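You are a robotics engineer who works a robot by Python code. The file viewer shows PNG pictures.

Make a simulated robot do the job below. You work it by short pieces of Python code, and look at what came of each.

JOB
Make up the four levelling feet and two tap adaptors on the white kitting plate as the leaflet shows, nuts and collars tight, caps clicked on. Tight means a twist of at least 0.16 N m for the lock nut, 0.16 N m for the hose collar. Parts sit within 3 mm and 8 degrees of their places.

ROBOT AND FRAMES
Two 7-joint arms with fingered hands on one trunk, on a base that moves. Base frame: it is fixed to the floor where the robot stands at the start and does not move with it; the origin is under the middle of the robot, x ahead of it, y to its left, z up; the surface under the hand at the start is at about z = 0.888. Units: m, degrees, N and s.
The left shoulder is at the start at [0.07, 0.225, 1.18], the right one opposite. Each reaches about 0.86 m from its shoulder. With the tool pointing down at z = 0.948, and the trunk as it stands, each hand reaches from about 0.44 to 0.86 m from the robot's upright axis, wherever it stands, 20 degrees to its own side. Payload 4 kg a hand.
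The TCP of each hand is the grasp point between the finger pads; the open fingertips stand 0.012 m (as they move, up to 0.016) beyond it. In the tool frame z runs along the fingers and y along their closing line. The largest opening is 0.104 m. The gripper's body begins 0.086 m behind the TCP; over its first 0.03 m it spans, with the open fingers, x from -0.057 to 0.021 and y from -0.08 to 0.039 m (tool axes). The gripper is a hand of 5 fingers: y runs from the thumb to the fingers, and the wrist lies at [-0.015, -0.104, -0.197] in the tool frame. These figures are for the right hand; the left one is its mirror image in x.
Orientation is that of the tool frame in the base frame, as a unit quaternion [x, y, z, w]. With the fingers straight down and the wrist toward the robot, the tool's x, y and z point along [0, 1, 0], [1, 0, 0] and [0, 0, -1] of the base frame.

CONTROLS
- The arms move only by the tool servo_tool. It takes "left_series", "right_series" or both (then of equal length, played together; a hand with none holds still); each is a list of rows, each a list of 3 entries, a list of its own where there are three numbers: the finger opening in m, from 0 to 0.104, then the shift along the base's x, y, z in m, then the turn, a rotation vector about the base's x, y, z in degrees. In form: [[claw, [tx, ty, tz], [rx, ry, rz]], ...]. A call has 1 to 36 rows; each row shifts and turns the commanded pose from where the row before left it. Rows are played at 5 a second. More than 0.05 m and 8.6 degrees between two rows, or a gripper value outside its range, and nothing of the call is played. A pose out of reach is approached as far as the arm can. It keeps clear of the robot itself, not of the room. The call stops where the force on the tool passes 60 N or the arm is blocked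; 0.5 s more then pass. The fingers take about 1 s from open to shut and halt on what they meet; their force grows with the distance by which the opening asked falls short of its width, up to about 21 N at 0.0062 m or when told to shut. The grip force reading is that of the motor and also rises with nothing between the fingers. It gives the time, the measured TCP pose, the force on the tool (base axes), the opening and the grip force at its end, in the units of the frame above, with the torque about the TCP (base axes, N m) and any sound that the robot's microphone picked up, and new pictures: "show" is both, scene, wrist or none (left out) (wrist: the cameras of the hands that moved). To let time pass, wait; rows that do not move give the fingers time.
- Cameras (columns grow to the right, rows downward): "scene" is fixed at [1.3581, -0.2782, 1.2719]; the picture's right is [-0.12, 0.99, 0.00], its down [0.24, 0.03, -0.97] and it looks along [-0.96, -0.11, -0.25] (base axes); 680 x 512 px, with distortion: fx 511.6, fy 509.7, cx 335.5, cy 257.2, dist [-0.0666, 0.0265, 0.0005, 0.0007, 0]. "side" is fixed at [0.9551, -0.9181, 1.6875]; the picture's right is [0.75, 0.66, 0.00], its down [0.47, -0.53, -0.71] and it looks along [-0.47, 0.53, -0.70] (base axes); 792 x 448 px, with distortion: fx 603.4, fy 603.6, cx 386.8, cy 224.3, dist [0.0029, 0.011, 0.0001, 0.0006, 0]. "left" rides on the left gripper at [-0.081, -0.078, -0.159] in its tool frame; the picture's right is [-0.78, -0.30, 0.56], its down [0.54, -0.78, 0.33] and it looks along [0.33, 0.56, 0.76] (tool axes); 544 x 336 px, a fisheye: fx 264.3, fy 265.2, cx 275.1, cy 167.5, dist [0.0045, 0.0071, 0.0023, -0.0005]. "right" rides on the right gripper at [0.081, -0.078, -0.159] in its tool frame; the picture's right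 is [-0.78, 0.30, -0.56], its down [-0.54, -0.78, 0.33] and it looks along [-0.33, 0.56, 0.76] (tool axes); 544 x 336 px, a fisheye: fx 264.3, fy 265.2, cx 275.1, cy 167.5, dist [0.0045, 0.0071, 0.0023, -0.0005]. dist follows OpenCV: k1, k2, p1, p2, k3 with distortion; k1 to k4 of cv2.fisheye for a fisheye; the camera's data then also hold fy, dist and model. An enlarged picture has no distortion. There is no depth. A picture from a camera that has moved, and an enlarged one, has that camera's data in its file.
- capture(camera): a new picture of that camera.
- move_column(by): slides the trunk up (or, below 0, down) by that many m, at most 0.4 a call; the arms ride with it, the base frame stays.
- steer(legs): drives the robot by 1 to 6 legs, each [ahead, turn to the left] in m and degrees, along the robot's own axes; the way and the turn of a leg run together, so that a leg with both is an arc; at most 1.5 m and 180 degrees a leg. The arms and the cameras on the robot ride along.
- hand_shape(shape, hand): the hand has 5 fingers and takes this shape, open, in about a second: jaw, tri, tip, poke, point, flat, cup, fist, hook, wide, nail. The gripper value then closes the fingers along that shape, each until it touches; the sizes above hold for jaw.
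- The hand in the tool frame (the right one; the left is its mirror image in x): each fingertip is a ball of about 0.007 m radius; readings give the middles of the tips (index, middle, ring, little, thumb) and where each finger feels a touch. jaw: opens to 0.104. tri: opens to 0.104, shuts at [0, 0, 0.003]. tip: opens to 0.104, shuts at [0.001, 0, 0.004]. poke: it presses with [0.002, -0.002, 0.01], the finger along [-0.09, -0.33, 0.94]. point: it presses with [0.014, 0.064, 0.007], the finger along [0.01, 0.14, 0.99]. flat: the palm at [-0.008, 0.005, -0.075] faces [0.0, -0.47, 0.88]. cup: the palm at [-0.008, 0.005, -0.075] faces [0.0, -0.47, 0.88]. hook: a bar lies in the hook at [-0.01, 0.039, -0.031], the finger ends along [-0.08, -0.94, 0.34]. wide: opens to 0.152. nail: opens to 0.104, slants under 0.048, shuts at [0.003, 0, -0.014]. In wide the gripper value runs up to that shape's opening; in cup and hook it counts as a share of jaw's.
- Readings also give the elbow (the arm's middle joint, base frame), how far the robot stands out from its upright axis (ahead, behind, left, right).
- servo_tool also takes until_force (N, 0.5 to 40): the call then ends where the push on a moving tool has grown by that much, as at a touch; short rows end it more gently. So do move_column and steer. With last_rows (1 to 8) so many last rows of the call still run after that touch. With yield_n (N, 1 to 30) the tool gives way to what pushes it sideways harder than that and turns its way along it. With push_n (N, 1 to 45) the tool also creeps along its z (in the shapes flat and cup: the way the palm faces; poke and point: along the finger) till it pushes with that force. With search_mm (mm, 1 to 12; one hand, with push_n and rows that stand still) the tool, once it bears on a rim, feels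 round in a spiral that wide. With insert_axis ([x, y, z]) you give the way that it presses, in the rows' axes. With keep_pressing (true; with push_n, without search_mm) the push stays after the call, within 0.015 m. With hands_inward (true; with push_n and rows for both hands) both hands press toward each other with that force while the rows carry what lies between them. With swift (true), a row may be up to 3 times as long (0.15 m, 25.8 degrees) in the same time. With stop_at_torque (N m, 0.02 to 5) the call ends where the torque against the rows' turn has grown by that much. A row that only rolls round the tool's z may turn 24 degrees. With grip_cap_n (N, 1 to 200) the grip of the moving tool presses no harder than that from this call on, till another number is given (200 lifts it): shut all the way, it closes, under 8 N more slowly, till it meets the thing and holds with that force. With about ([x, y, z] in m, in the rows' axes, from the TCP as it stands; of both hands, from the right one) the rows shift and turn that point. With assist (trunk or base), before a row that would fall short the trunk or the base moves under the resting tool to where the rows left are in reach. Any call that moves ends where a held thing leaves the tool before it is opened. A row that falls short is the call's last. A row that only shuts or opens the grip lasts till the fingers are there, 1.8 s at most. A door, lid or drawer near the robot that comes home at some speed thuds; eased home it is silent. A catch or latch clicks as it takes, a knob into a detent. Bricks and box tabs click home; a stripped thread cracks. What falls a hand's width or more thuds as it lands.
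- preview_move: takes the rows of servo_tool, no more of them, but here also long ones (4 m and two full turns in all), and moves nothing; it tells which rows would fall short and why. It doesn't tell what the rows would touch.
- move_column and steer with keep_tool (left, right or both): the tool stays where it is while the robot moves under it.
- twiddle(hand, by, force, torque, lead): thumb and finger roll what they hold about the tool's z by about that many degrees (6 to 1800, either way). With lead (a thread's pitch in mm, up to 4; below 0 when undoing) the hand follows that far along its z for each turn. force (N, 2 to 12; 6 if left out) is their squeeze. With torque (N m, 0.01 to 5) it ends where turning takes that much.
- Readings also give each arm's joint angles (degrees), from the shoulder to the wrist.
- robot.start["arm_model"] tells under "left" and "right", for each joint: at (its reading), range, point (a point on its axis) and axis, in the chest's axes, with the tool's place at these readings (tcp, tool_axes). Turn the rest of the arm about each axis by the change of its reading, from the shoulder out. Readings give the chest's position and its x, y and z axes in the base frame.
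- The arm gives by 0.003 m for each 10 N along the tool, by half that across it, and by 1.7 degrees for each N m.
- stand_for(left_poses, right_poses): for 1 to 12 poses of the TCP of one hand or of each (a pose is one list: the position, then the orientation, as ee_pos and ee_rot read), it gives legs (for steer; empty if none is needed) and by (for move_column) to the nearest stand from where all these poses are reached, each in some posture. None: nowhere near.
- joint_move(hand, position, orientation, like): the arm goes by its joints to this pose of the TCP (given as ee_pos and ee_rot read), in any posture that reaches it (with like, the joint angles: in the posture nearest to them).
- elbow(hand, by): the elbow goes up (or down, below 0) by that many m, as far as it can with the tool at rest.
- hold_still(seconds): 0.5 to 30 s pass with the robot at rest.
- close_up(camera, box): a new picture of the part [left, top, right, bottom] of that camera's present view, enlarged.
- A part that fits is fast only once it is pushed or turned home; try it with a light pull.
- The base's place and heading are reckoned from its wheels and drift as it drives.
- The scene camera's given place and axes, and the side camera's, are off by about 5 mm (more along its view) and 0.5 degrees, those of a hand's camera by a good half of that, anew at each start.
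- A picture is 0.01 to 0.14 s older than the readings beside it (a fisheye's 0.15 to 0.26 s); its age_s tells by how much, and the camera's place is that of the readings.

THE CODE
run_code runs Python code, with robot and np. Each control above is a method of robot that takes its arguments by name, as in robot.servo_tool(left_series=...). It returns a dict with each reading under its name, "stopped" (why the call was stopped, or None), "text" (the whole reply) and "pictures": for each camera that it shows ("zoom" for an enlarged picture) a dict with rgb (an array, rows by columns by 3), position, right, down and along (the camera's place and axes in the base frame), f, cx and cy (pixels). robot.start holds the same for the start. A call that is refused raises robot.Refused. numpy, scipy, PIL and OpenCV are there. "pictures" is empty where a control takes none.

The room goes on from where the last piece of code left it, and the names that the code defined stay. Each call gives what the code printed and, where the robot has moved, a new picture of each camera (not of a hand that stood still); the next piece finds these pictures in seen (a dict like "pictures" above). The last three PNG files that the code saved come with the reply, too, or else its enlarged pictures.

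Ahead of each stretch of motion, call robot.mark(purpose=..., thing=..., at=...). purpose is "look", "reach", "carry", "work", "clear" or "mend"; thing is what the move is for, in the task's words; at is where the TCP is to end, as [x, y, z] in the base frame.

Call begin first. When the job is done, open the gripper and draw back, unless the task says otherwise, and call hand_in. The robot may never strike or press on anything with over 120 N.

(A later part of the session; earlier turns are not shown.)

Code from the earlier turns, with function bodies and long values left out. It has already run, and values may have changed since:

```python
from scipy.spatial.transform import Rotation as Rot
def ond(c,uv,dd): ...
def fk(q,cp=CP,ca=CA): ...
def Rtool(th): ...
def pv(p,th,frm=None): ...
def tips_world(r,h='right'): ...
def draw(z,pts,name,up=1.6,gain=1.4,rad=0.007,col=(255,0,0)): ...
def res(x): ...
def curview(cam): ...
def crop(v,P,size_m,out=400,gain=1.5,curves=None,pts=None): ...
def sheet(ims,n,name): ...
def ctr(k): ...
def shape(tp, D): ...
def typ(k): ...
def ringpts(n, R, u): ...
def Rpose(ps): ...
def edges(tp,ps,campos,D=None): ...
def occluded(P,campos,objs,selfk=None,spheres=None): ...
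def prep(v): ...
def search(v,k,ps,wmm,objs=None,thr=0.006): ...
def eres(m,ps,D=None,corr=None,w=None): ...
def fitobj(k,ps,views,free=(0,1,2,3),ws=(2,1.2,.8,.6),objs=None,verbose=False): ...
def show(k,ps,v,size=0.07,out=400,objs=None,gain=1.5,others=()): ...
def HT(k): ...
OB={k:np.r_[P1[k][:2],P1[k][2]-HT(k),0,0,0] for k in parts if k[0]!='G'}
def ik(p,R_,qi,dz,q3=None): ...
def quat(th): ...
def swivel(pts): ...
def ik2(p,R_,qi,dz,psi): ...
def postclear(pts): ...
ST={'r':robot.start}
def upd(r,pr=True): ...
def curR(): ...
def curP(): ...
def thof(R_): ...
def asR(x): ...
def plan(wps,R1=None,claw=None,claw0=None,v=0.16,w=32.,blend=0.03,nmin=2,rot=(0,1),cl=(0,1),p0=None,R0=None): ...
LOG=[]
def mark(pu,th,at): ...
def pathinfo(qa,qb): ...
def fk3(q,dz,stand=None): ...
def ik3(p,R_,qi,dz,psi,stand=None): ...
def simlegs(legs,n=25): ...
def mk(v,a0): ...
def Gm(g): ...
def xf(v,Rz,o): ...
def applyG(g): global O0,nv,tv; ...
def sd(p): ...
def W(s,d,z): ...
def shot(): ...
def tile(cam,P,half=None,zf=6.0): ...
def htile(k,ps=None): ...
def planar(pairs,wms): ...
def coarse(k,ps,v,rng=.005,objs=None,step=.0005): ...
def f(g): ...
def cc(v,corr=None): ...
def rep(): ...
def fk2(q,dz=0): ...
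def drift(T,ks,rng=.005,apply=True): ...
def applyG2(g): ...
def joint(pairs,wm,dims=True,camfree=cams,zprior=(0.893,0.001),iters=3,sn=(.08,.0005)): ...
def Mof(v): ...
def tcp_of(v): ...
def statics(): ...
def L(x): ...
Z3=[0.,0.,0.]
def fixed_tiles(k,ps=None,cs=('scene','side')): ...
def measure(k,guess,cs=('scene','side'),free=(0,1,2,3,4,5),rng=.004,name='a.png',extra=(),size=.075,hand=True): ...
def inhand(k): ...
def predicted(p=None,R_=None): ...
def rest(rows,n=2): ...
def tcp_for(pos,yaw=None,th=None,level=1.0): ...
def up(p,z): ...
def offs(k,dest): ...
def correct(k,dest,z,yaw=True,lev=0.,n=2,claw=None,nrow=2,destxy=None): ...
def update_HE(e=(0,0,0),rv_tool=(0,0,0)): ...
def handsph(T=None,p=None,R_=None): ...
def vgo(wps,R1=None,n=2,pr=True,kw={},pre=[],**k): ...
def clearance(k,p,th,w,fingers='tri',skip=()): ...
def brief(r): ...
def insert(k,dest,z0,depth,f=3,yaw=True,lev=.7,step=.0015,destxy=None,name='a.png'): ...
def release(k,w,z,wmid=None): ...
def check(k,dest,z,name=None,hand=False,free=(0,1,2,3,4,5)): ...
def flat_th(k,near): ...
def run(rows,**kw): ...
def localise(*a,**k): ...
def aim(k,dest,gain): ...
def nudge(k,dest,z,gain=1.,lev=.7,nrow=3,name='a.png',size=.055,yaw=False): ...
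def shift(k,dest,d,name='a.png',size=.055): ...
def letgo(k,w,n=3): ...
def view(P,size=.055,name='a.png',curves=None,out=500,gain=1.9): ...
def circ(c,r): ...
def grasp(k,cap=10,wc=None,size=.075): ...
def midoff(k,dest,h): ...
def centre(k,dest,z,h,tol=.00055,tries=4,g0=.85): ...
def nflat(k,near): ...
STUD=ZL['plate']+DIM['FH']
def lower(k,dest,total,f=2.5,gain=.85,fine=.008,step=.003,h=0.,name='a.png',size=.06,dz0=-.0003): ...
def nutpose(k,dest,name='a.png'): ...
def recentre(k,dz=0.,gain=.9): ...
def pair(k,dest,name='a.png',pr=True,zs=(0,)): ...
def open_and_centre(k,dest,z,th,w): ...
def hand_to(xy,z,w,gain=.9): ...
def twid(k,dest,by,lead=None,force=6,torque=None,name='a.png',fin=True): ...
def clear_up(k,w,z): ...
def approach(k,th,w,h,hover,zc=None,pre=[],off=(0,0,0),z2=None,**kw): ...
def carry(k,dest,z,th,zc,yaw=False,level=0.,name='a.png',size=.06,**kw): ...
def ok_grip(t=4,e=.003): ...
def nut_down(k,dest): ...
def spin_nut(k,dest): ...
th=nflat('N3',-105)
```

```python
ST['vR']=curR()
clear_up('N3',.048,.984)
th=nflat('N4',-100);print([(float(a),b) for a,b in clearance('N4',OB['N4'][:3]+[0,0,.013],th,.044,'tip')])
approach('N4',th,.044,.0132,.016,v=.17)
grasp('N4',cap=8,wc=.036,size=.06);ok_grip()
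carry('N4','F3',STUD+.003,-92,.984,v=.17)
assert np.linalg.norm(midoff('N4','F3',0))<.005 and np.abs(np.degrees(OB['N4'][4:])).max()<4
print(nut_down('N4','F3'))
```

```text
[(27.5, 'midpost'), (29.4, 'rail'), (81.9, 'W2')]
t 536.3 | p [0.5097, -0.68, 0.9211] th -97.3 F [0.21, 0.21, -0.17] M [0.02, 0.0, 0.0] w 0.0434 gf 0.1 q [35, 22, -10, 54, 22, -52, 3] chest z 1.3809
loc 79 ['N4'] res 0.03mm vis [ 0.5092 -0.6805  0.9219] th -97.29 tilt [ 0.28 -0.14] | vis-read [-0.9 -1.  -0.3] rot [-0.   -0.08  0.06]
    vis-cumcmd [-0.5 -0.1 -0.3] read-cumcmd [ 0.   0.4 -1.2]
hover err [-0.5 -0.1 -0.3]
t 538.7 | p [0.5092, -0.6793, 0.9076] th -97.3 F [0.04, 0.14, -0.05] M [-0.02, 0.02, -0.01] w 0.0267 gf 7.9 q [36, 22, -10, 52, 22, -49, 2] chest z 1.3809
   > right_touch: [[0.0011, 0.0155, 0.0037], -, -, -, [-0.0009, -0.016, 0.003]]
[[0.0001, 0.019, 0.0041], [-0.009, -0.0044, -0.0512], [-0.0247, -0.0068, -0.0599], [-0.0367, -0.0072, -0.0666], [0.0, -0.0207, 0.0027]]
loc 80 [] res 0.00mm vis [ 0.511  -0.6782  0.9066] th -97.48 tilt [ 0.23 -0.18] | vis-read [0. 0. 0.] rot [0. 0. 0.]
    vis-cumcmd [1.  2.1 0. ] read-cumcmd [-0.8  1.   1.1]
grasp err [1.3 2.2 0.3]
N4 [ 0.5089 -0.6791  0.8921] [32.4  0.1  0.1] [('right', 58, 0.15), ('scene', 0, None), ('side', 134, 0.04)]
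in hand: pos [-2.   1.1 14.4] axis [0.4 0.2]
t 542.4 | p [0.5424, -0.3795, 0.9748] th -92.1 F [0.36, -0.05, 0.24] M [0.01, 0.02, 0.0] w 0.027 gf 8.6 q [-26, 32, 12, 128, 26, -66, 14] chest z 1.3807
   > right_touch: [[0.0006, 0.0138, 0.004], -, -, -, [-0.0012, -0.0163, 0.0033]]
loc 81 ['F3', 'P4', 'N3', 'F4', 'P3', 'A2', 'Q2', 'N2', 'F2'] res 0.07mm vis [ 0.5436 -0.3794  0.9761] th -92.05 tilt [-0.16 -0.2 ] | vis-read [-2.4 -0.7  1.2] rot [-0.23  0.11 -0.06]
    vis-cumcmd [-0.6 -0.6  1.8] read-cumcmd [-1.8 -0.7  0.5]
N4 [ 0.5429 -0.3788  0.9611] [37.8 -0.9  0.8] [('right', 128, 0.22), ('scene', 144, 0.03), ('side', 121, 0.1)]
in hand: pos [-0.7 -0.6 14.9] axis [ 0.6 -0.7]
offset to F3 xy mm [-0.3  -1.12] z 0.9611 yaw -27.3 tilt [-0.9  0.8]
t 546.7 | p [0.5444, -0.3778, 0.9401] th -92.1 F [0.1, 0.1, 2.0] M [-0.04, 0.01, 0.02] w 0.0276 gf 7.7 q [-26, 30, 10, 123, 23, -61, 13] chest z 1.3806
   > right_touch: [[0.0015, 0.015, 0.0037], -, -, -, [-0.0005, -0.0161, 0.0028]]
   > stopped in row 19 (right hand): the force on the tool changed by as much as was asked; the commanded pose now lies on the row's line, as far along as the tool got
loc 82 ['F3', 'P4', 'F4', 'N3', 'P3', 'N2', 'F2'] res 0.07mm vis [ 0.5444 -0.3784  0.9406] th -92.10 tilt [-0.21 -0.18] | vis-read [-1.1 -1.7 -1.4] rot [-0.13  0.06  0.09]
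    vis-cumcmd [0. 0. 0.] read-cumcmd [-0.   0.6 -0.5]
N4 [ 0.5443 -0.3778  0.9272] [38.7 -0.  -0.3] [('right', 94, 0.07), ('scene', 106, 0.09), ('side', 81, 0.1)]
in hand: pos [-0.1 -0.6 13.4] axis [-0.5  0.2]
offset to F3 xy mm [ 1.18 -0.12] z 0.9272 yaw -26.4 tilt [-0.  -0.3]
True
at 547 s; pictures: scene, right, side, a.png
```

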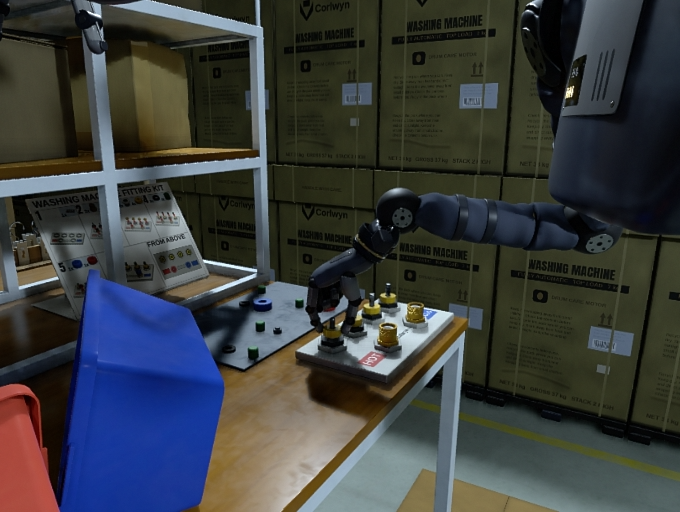

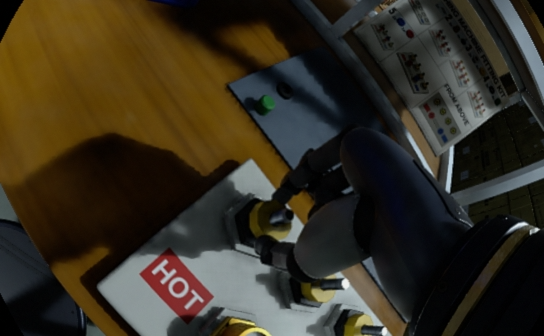

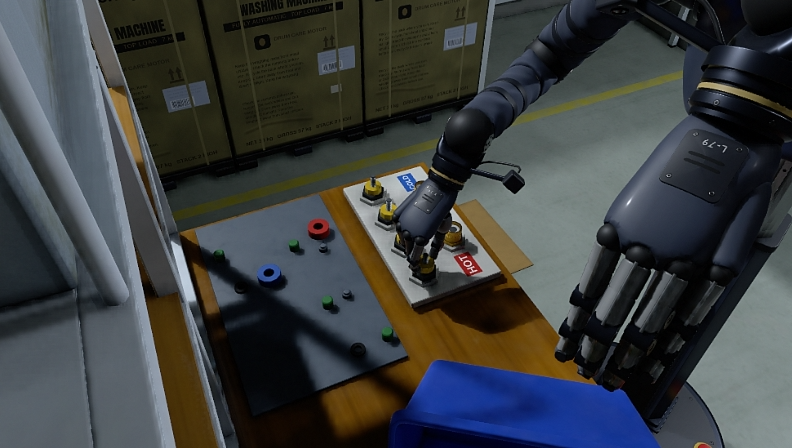

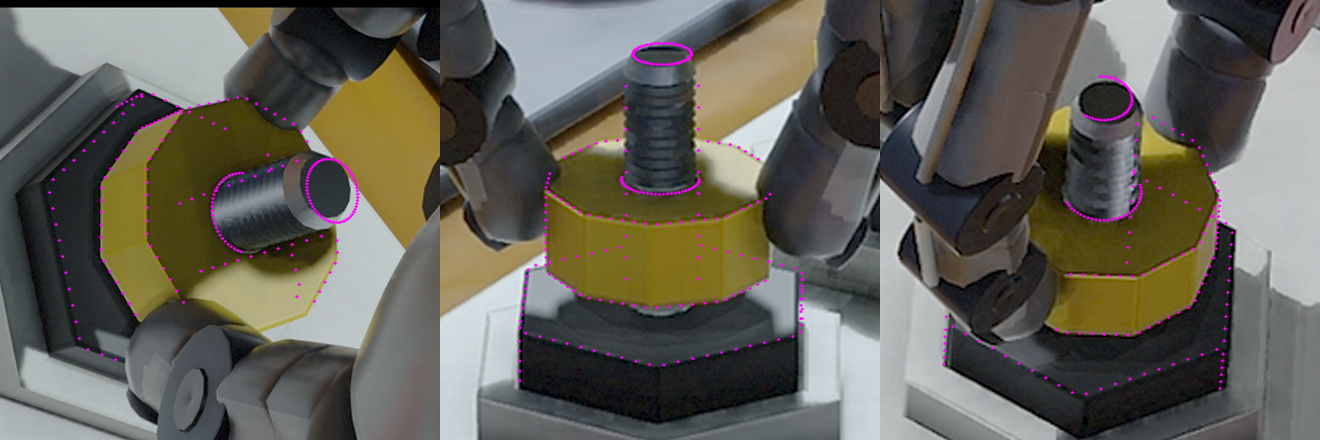

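```python
import inspect
print(ST['vp'])
r=twid('N4','F3',1000,lead=1.9,torque=.25,fin=False)
print(r['text'][:700]); print(ST['vp'])
```

```text
[ 0.5444 -0.3784  0.9406]
t 596.3 | p [0.5446, -0.3781, 0.9358] th -92.1 F [0.5, -0.6, 0.1] M [-0.02, 0.02, 0.0] w 0.034 gf 0.1 q [-26, 30, 9, 122, 23, -60, 13] chest z 1.3807
   > fingers rolled: 999.0
   > strokes: 25
loc 83 ['F3', 'P4', 'F4', 'N3', 'P3', 'N2', 'C4', 'P2'] res 0.07mm vis [ 0.5444 -0.3785  0.935 ] th -92.05 tilt [-0.11 -0.12] | vis-read [-1.4  0.2 -1.4] rot [-0.12 -0.    0.  ]
    vis-cumcmd [0. 0. 0.] read-cumcmd [0.2 0.4 0.8]
N4 [ 0.5435 -0.3778  0.9222] [55.  -0.1 -0.2] [('right', 113, 0.04), ('scene', 132, 0.05), ('side', 72, 0.05)]
sank 5.06 mm; yaw change (mod) 16.3
offset to F3 xy mm [ 0.39 -0.04] z 0.9222 yaw -10.1 tilt [-0.1 -0.2]
in hand: pos [-0.9 -0.7 12.8] axis [-0.3  0.1]
clock: 596.3
left_ee_pos: [0.8816, -0.6086, 1.3448]
left_ee_rot: [1.0, 0.004, 0.006, 0.005]
left_ft_force: [0.0, 1.2, 0.1]
left_moment: [0.02, -0.01, 0.03]
left_grip_width: 0.1037
left_finger_force: 0.1
left_shape: jaw
left_fingertips: [[-0.005, 0.0568, 0.0028], [0.0114, 0.0585, 0.0048], [0.0275, 0.0605, 0.0008], [0.0429, 0.057, -0.0189], [-0.0001, -0.0592, 0.0018]]
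left_joint angles: [85.7, 4.8, -53.4, 80.9, 40.9, -107.1, 53.6]
left_elbow: [1.1275, -0.3962, 1.3711]
right_ee_pos: [0.5446, -0.3781, 0.9358]
right_ee_rot: [1.0, -0.018, -0.001, 0.001]
right_ft_force: [0.5, -0.6, 0.1]
right_moment: [-0.02, 0.02, 0.0]
right_grip_width: 0.034
right_finger_force: 0.1
right_shape: tip
right_fingertip
[ 0.5444 -0.3785  0.935 ]
at 596 s; pictures: scene, right, side, a.png
```

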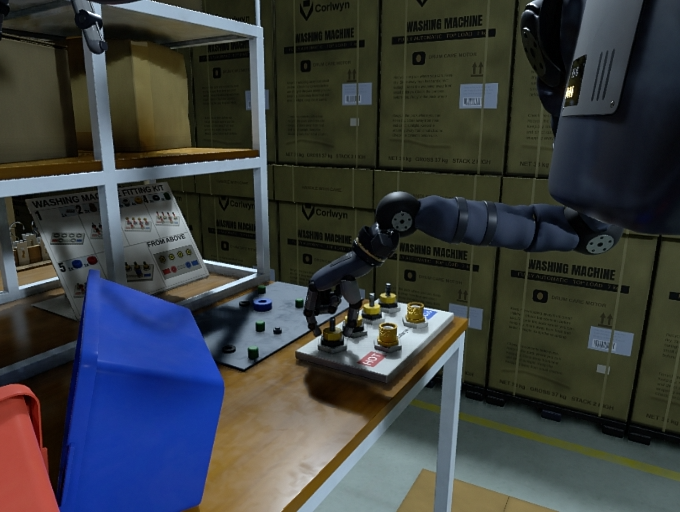

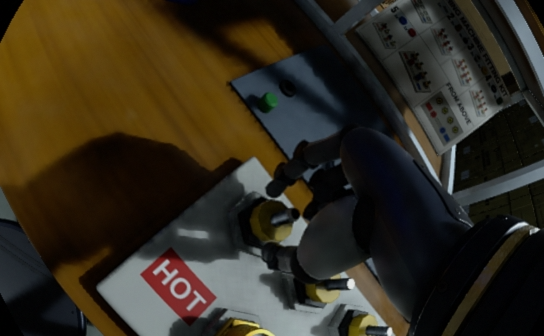

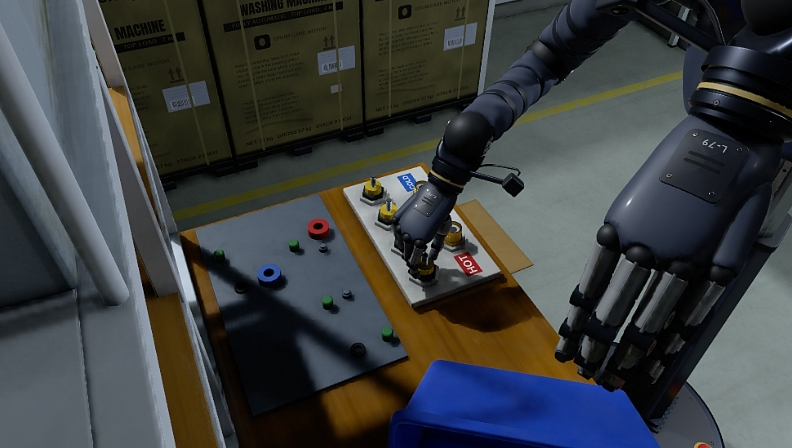

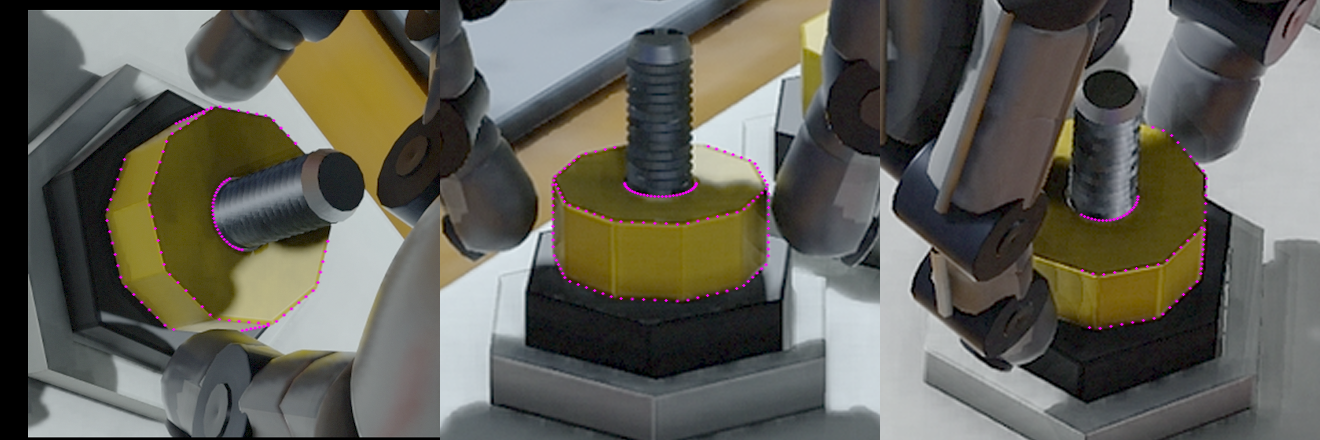

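```python
r=twid('N4','F3',480,lead=1.0,torque=.24)
print(ST['vp'])
```

```text
t 663.8 | p [0.5357, -0.3769, 0.9497] th -112.3 F [-0.1, 0.2, 0.69] M [0.02, 0.01, -0.01] w 0.0564 gf 0.1 q [-26, 45, -3, 126, 8, -66, 56] chest z 1.3804
   > fingers rolled: 470.0
   > strokes: 11
loc 84 ['F3', 'P4', 'P3', 'N2', 'F2', 'Q2', 'P2', 'C4'] res 0.08mm vis [ 0.5349 -0.3779  0.9493] th -112.55 tilt [ 0.52 -0.39] | vis-read [-1.3 -2.   0.4] rot [ 0.18 -0.11 -0.09]
    vis-cumcmd [0. 0. 0.] read-cumcmd [0.8 1.  0.4]
F3 [ 0.5434 -0.3774  0.9051] tilt [ 0.1 -0.2] yaw in pocket -0.1 | N4 [ 0.5433 -0.3775  0.9215] rel yaw 20.9 height over base 16.33
[ 0.5349 -0.3779  0.9493]
at 664 s; pictures: scene, right, side, a.png
```

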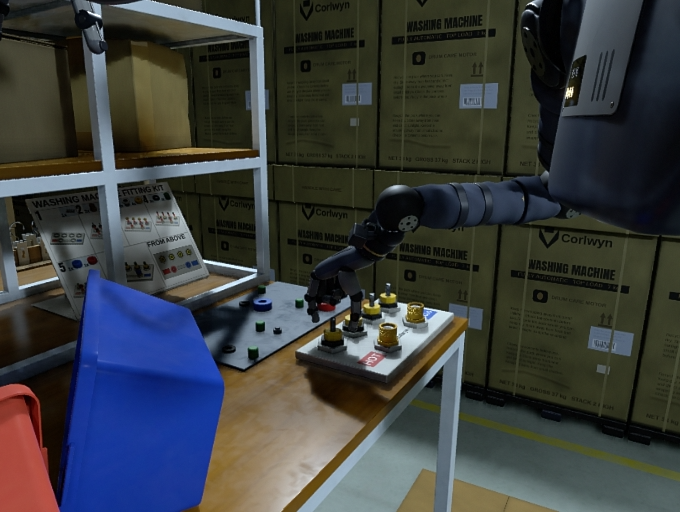

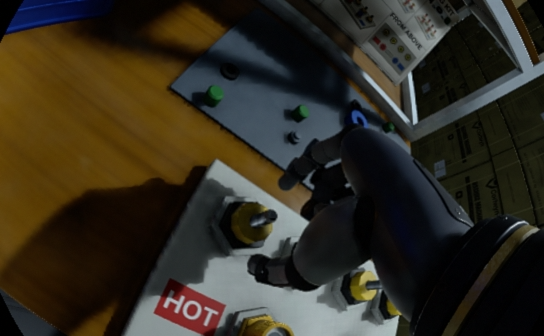

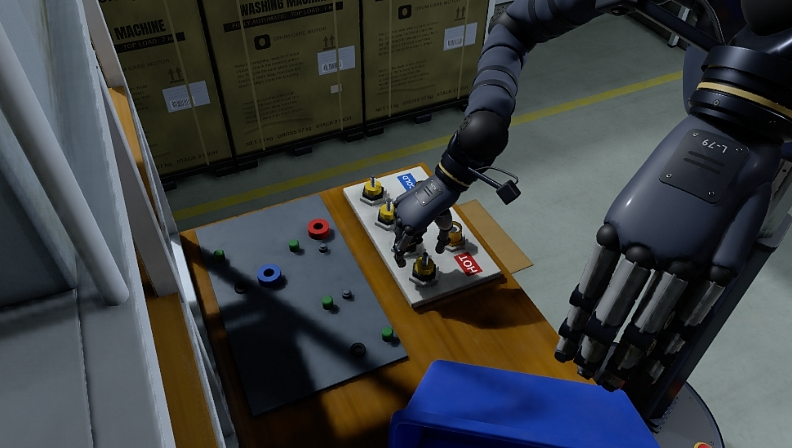

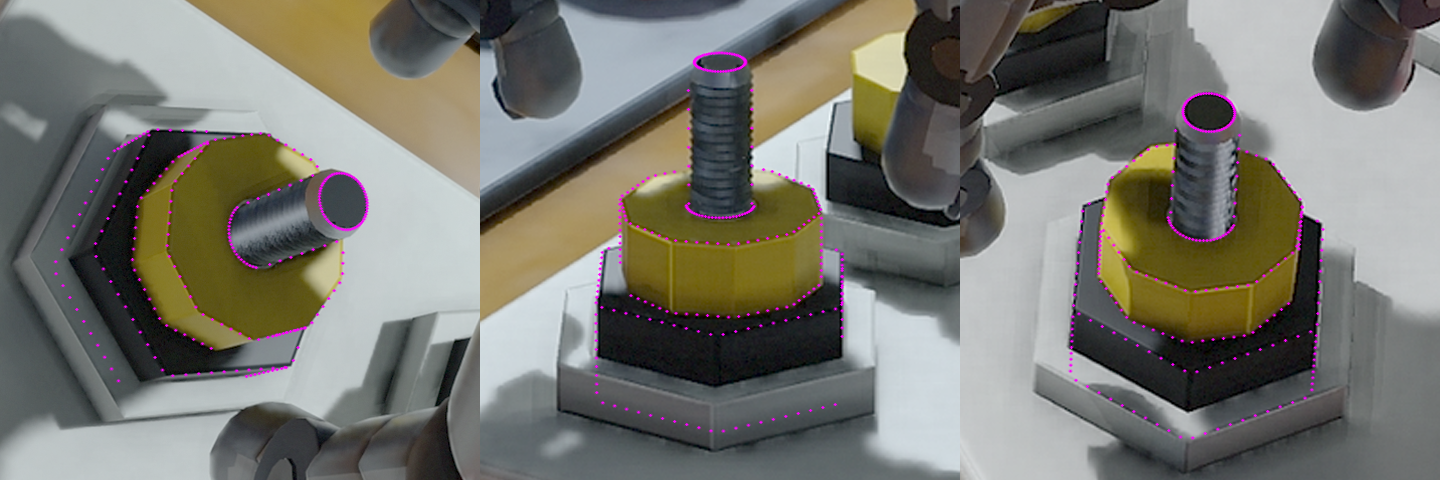

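```python
for r_ in LOG:
    if 'fingers rolled' in r_.get('text',''):
        print(r_['clock'],r_['right_ee_pos'],round(thof(Rot.from_quat(r_['right_ee_rot']).as_matrix()),1),r_['right_grip_width'],[l for l in r_['text'].split('\n') if l.startswith(('fingers rolled','strokes','stopped','the tw','ended','why')) or 'twist' in l], r_['stopped'])
print(LOG[-1]['text'][700:])
print(nflat('N4',-95))
print(clearance('N4',np.r_[OB['N4'][:2],.934],-95,.040,'tip',skip=('F3','P4')))
```

```text
166.1 [0.3439, -0.2907, 0.9391] -100.2 0.0312 ['fingers rolled: 180.0', 'strokes: 6'] None
211.0 [0.3466, -0.289, 0.9355] -100.2 0.0288 ['fingers rolled: 837.0', 'strokes: 21'] None
242.5 [0.3475, -0.2896, 0.934] -136.3 0.0379 ['fingers rolled: 262.0', 'strokes: 7', 'stopped: the twist at the wrist rose to the torque asked for'] the twist at the wrist rose to the torque asked for
282.5 [0.3471, -0.2896, 0.9319] -139.0 0.0359 ['fingers rolled: 111.0', 'strokes: 4', 'stopped: the twist at the wrist rose to the torque asked for'] the twist at the wrist rose to the torque asked for
347.0 [0.4132, -0.3189, 0.9363] -95.0 0.034 ['fingers rolled: 1000.0', 'strokes: 25'] None
381.1 [0.4115, -0.3193, 0.9347] -142.6 0.0413 ['fingers rolled: 299.0', 'strokes: 8', 'stopped: the twist at the wrist rose to the torque asked for'] the twist at the wrist rose to the torque asked for
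450.1 [0.4764, -0.3477, 0.9362] -91.9 0.0335 ['fingers rolled: 1000.0', 'strokes: 27'] None
496.4 [0.4773, -0.3478, 0.9479] -113.2 0.0047 ['fingers rolled: 450.0', 'strokes: 13', 'stopped: the grip shut on nothing'] the grip shut on nothing
531.4 [0.477, -0.3471, 0.9348] -93.4 0.0499 ['fingers rolled: 94.0', 'strokes: 3', 'stopped: the twist at the wrist rose to the torque asked for'] the twist at the wrist rose to the torque asked for
596.3 [0.5446, -0.3781, 0.9358] -92.1 0.034 ['fingers rolled: 999.0', 'strokes: 25'] None
663.8 [0.5357, -0.3769, 0.9497] -112.3 0.0564 ['fingers rolled: 470.0', 'strokes: 11'] None
ight_grip_width: 0.0564
right_finger_force: 0.1
right_shape: tip
right_fingertips: [[0.0007, 0.0352, 0.004], [-0.0081, -0.0037, -0.0479], [-0.0249, -0.0075, -0.0545], [-0.0375, -0.0075, -0.0618], [0.0007, -0.0359, 0.0025]]
right_joint angles: [-25.5, 45.4, -3.1, 126.1, 8.2, -66.5, 56.2]
right_elbow: [0.4275, 0.0121, 1.1629]
trunk travel left (down, up): [-0.875, 0.065]
robot x, y, heading: [0.8867, 0.0025, -89.6]
stands out: [0.685, 0.27, 0.311, 0.539]
chest position: [0.8879, 0.0005, 1.3804]
chest axes: [[0.0105, -0.9999, -0.0002], [0.9999, 0.0105, 0.0002], [-0.0002, -0.0002, 1.0]]
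fingers rolled: 470.0
strokes: 11
-111.48748144492333
[(np.float64(35.4), 'P3'), (np.float64(36.5), 'A2'), (np.float64(36.5), 'Q2')]
at 664 s; pictures: none, as the robot has not moved
```

```python
print([(j['range']) for j in robot.start['arm_model']['right']['joints']] if 'joints' in robot.start['arm_model']['right'] else robot.start['arm_model']['right'].keys())
th=nflat('N4',-80);print(th)
tg=np.r_[OB['N4'][:2],.9338]
mark('mend','lock nut',tg)
vgo([up(tg,.944),tg],th,claw=.040,rot=(0,.7),cl=(.3,.8),v=.06)
localise();print((ST['vp']-tg)*1e3)
view(OB['N4'][:3]+[0,0,.006],.08)
```

```text
dict_keys(['at', 'range', 'point', 'axis', 'slides', 'tcp', 'tool_axes'])
-75.48748144492333
t 666.9 | p [0.5425, -0.3753, 0.9337] th -75.3 F [-0.07, 0.25, 0.14] M [0.03, -0.04, 0.01] w 0.0367 gf 0.1 q [-28, 67, -10, 119, 31, -35, 31] chest z 1.3804
loc 85 ['F3', 'P4', 'N3', 'F4', 'A2', 'P3', 'Q2', 'C4', 'R'] res 0.07mm vis [ 0.5428 -0.3761  0.9339] th -75.40 tilt [-0.22 -0.34] | vis-read [-0.3 -0.7 -0.2] rot [-0.02 -0.04  0.04]
    vis-cumcmd [-0.6  1.4  0.1] read-cumcmd [-0.8  2.2 -0.1]
[-0.5714  1.3568  0.0547]
at 667 s; pictures: scene, right, side, a.png
```

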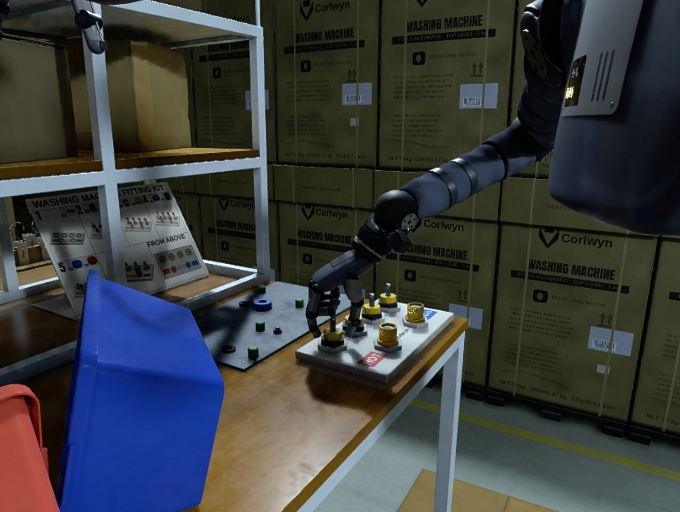

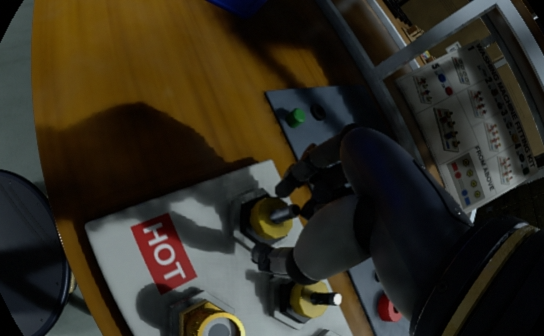

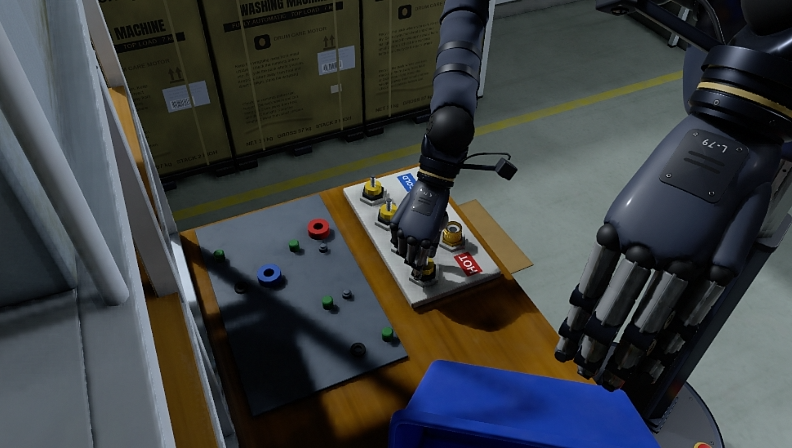

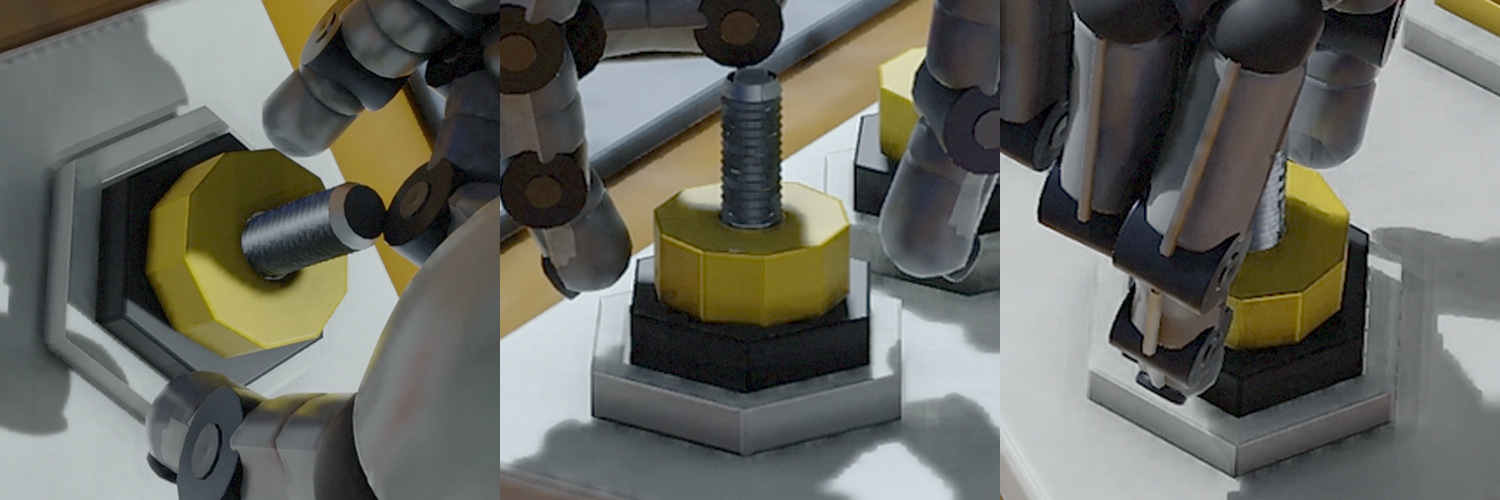

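```python
hand_to(OB['N4'][:2],.9338,.038,gain=.85);print((ST['vp']-np.r_[OB['N4'][:2],.9338])*1e3)
r=twid('N4','F3',240,lead=.1,torque=.24)
print(ST['vp'])
```

```text
loc 86 ['F3', 'P4', 'N3', 'F4', 'A2', 'P3', 'Q2', 'C4', 'R'] res 0.06mm vis [ 0.5429 -0.3787  0.9339] th -75.38 tilt [-0.18 -0.38] | vis-read [-0.5 -0.7 -0.2] rot [-0.02 -0.08  0.05]
    vis-cumcmd [-0.9 -0.   0.2] read-cumcmd [-1.3  1.2 -0.5]
[-0.4597 -1.1794  0.1056]
t 699.7 | p [0.542, -0.3775, 0.9387] th -123.8 F [0.12, -0.11, 0.7] M [0.0, 0.02, -0.02] w 0.0341 gf 0.1 q [-22, 30, -2, 125, -2, -76, 54] chest z 1.3804
   > fingers rolled: 240.0
   > strokes: 8
loc 87 ['F3', 'P4', 'A2', 'Q2', 'N2', 'C4', 'A1', 'C3', 'W2'] res 0.07mm vis [ 0.543  -0.3778  0.9384] th -123.81 tilt [ 0.07 -0.39] | vis-read [-1.  -0.6 -0.2] rot [-0.06  0.02 -0.05]
    vis-cumcmd [0. 0. 0.] read-cumcmd [-1.   0.3  0.3]
F3 [ 0.5435 -0.3778  0.9049] tilt [-0.  0.] yaw in pocket -3.0 | N4 [ 0.5435 -0.3778  0.9212] rel yaw 20.3 height over base 16.22
[ 0.543  -0.3778  0.9384]
at 700 s; pictures: scene, right, side, a.png
```

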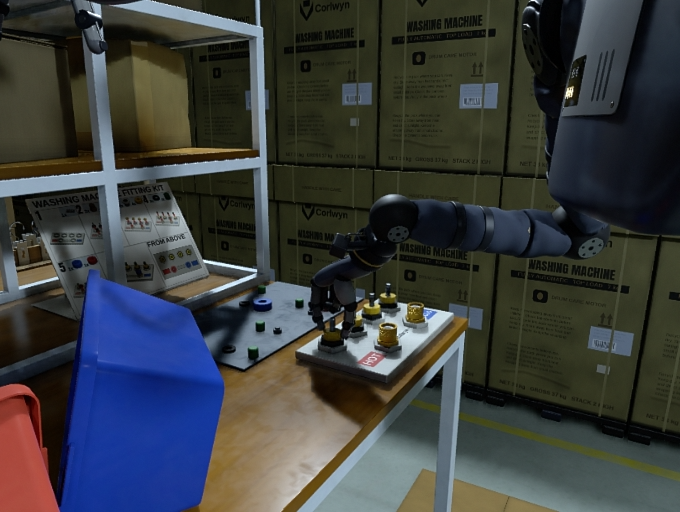

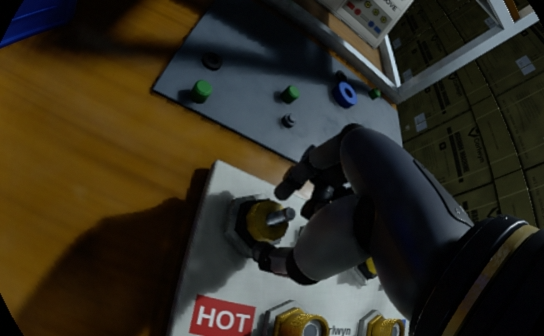

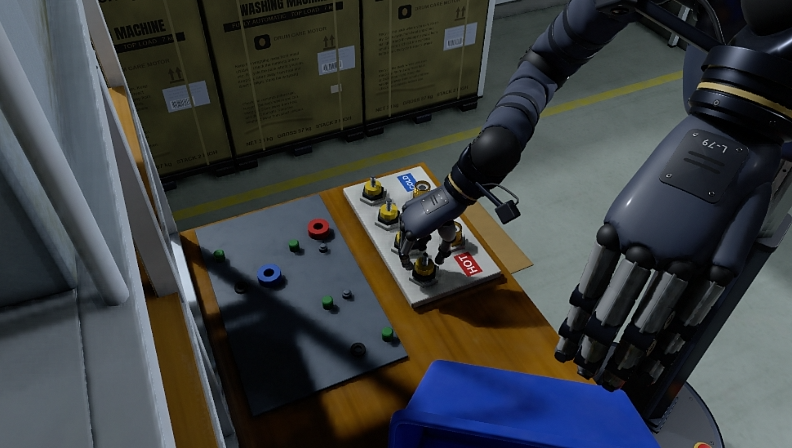

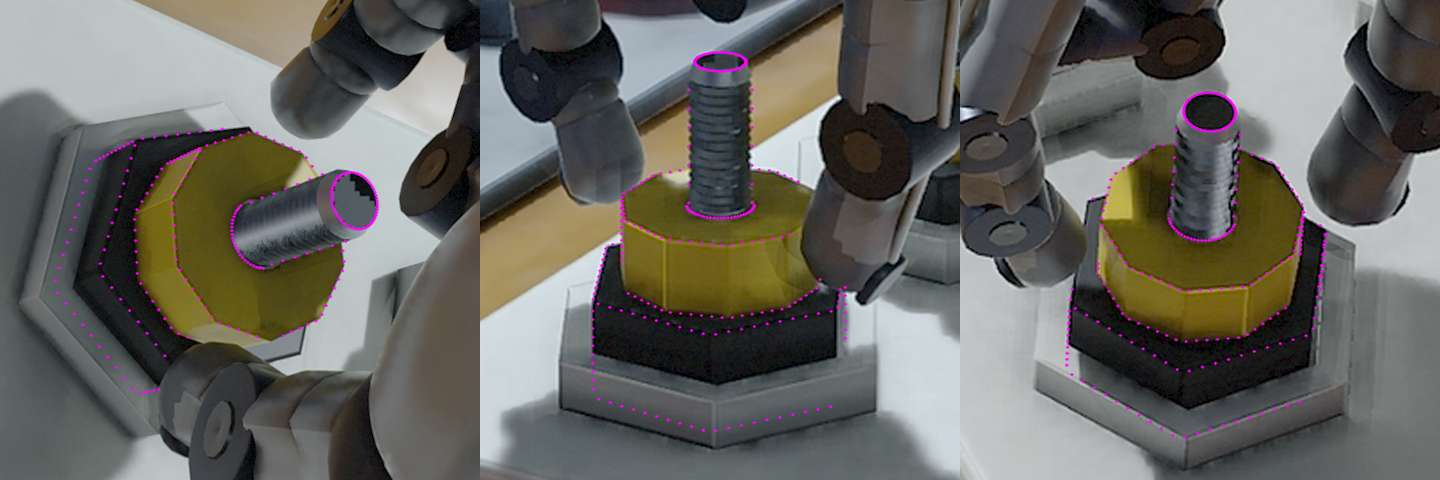

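```python
for r_ in LOG:
    if 'clock' in r_ and 205<r_['clock']<290:
        print(r_['clock'],r_['right_ee_pos'],round(thof(Rot.from_quat(r_['right_ee_rot']).as_matrix()),1),'w',r_['right_grip_width'],'gf',r_['right_finger_force'],'F',r_.get('right_mean force',r_['right_ft_force']),'M',r_['right_moment'],r_['right_shape'],r_['stopped'])
print(robot.start['arm_model']['right']['range'])
print(nflat('N4',-100), np.degrees(OB['N4'][3]))
print(LOG[-1].keys())
```

```text
211.0 [0.3466, -0.289, 0.9355] -100.2 w 0.0288 gf 0.1 F [0.02, -0.01, -0.09] M [-0.02, 0.01, -0.01] tip None
242.5 [0.3475, -0.2896, 0.934] -136.3 w 0.0379 gf 0.0 F [0.17, 0.15, -0.01] M [-0.01, 0.02, -0.02] tip the twist at the wrist rose to the torque asked for
244.8 [0.3469, -0.2893, 0.9335] -136.3 w 0.0275 gf 21.2 F [-0.37, -0.13, 0.1] M [0.01, -0.03, -0.04] tip None
247.3 [0.3485, -0.2899, 0.9356] -145.7 w 0.0244 gf 20.4 F [-1.2, -1.9, -0.6] M [-0.03, 0.0, 0.13] tip stopped in row 8 (right hand): the torque grew by the amount asked; the commanded pose is now the measured one
249.9 [0.35, -0.2915, 0.937] -155.3 w 0.0241 gf 21.0 F [1.81, -3.41, 1.2] M [-0.01, 0.04, 0.14] tip None
254.5 [0.3437, -0.285, 0.9342] -104.6 w 0.042 gf 0.1 F [-0.28, 0.29, 0.42] M [0.03, 0.0, 0.0] tip None
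255.7 [0.3472, -0.2879, 0.9347] -104.6 w 0.0373 gf 0.0 F [0.25, 0.18, 0.45] M [0.01, -0.02, 0.01] tip None
282.5 [0.3471, -0.2896, 0.9319] -139.0 w 0.0359 gf 0.1 F [-0.31, 0.11, 0.71] M [-0.01, -0.01, 0.0] tip the twist at the wrist rose to the torque asked for
283.8 [0.3484, -0.2899, 0.9835] -139.0 w 0.0434 gf 0.1 F [-0.1, 0.3, 0.1] M [0.01, -0.05, 0.0] tip None
287.3 [0.1945, -0.5467, 0.9216] -125.1 w 0.0434 gf 0.1 F [-0.45, 0.02, 0.15] M [-0.03, 0.01, -0.01] tip None
289.3 [0.1945, -0.5464, 0.9056] -125.1 w 0.0295 gf 8.6 F [-0.28, -0.08, 0.16] M [-0.02, -0.02, -0.02] tip None
[[-66.0, 170.0], [-23.0, 147.0], [-147.0, 147.0], [2.0, 144.0], [-164.0, 164.0], [-115.0, 115.0], [-172.0, 172.0]]
-115.03159338507834 46.968406614921676
dict_keys(['stopped', 'text', 'clock', 'left_ee_pos', 'left_ee_rot', 'left_ft_force', 'left_mean force', 'left_moment', 'left_grip_width', 'left_finger_force', 'left_shape', 'left_fingertips', 'left_joint angles', 'left_elbow', 'right_ee_pos', 'right_ee_rot', 'right_ft_force', 'right_mean force', 'right_moment', 'right_grip_width', 'right_finger_force', 'right_shape', 'right_fingertips', 'right_joint angles', 'right_elbow', 'trunk travel left (down, up)', 'robot x, y, heading', 'stands out', 'chest position', 'chest axes', 'fingers rolled', 'strokes', 'pictures'])
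at 700 s; pictures: none, as the robot has not moved
```

```python
th=nflat('N4',-80)
tg=np.r_[OB['N4'][:2],.9335]
mark('mend','lock nut',tg)
vgo([tg],th,claw=.039,rot=(0.05,.95),cl=(0,.15),v=.06)
localise();e=ST['vp']-tg;print(e*1e3)
if np.linalg.norm(e[:2])>.0009 or abs(e[2])>.0007:
    hand_to(tg[:2],tg[2],.039,gain=.7);print((ST['vp']-tg)*1e3)
view(OB['N4'][:3]+[0,0,.006],.08)
```

```text
t 702.7 | p [0.5445, -0.3771, 0.9343] th -79.0 F [0.06, -0.04, 0.38] M [0.02, -0.01, -0.01] w 0.0363 gf 0.0 q [-29, 58, -4, 119, 32, -42, 25] chest z 1.3804
loc 88 ['F3', 'P4', 'N3', 'F4', 'P3', 'A2', 'Q2', 'C4', 'R'] res 0.06mm vis [ 0.5431 -0.3773  0.9336] th -79.11 tilt [0.08 0.08] | vis-read [-1.2 -0.8  0.5] rot [-0.1   0.03  0.1 ]
    vis-cumcmd [-0.4  0.5  0.1] read-cumcmd [1.  0.7 0.8]
[-0.4041  0.5096  0.0563]
at 703 s; pictures: scene, right, side, a.png
```

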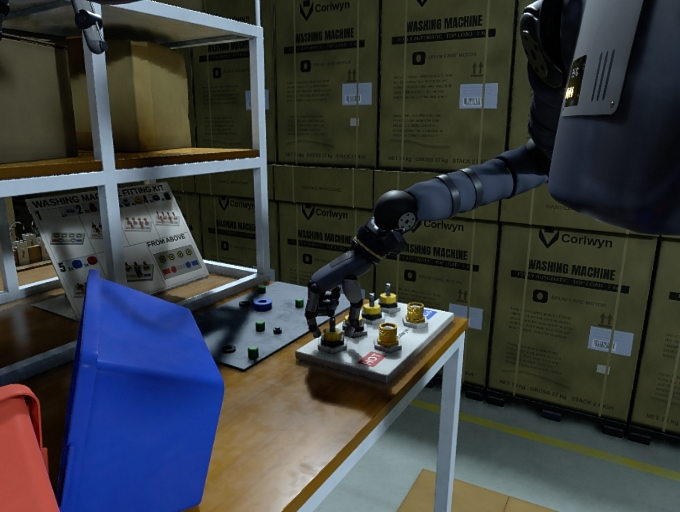

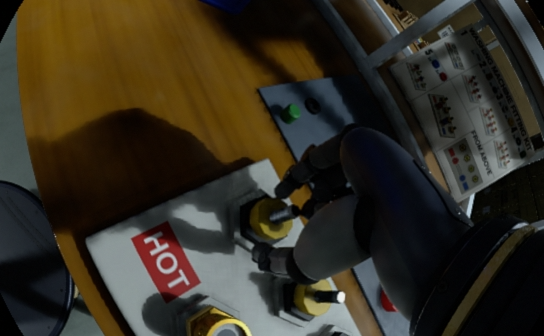

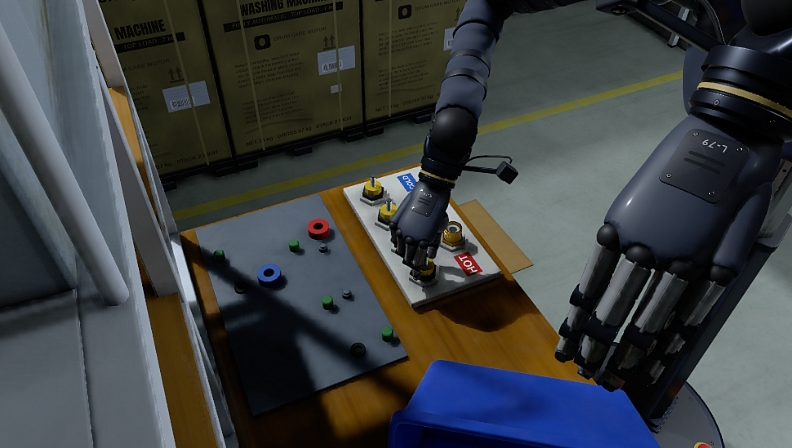

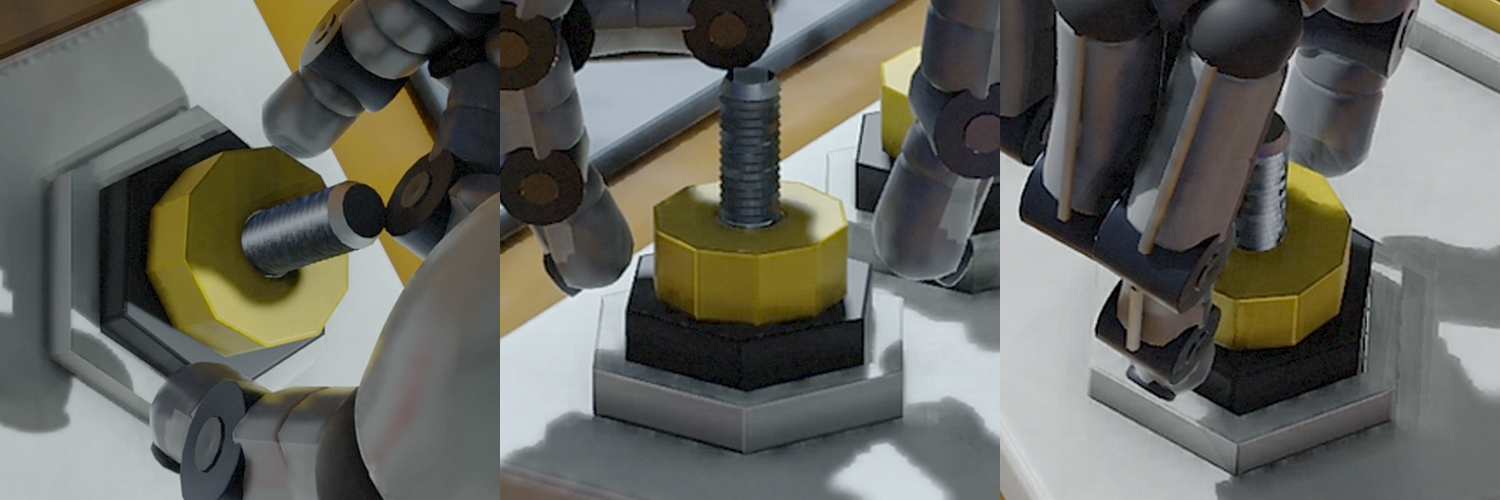

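```python
mark('work','lock nut',ST['vp'])
r=run([[0.,Z3,Z3]]*2,grip_cap_n=200);print(r['right_fingertips'])
r=run([[0.,Z3,[0,0,-3.]]]*9+[[0.,Z3,Z3]]*2,stop_at_torque=.22);print(r['right_fingertips'])
localise();pair('N4','F3')
```

```text
t 704.2 | p [0.5446, -0.3772, 0.9342] th -79.0 F [0.33, 0.09, 0.11] M [0.02, -0.01, -0.02] w 0.0231 gf 20.7 q [-29, 58, -4, 119, 32, -42, 25] chest z 1.3804
   > right_touch: [[-0.0002, 0.0144, 0.0037], -, -, -, [0.0003, -0.0136, 0.0026]]
[[0.0004, 0.0187, 0.0037], [-0.0078, -0.0027, -0.0538], [-0.0249, -0.0073, -0.0615], [-0.0368, -0.0068, -0.0683], [-0.0001, -0.0188, 0.0027]]
t 706.2 | p [0.5436, -0.3767, 0.9338] th -92.5 F [1.4, 0.3, 0.6] M [-0.01, -0.04, 0.29] w 0.023 gf 21.0 q [-28, 48, -1, 122, 20, -52, 35] chest z 1.3804
   > right_touch: [[0.0002, 0.0166, 0.0045], -, -, -, [-0.0032, -0.0143, 0.0032]]
   > stopped in row 6 (right hand): the torque grew by the amount asked; the commanded pose is now the measured one
[[0.0015, 0.0192, 0.004], [-0.0079, -0.0021, -0.058], [-0.0243, -0.0048, -0.0663], [-0.0368, -0.0051, -0.0704], [-0.0037, -0.0194, 0.0035]]
loc 89 ['F3', 'P4', 'F4', 'N3', 'P3', 'N2', 'F2', 'C4'] res 0.07mm vis [ 0.5444 -0.3778  0.9332] th -93.68 tilt [ 0.13 -0.19] | vis-read [-0.5 -0.8 -0.8] rot [-0.12  0.11 -0.98]
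    vis-cumcmd [0. 0. 0.] read-cumcmd [-0.8  1.1  0.6]
F3 [ 0.5437 -0.3778  0.9056] tilt [ 0.3 -0.6] yaw in pocket -3.1 | N4 [ 0.5435 -0.3779  0.9219] rel yaw 20.4 height over base 16.35
at 706 s; pictures: scene, right, side, a.png
```

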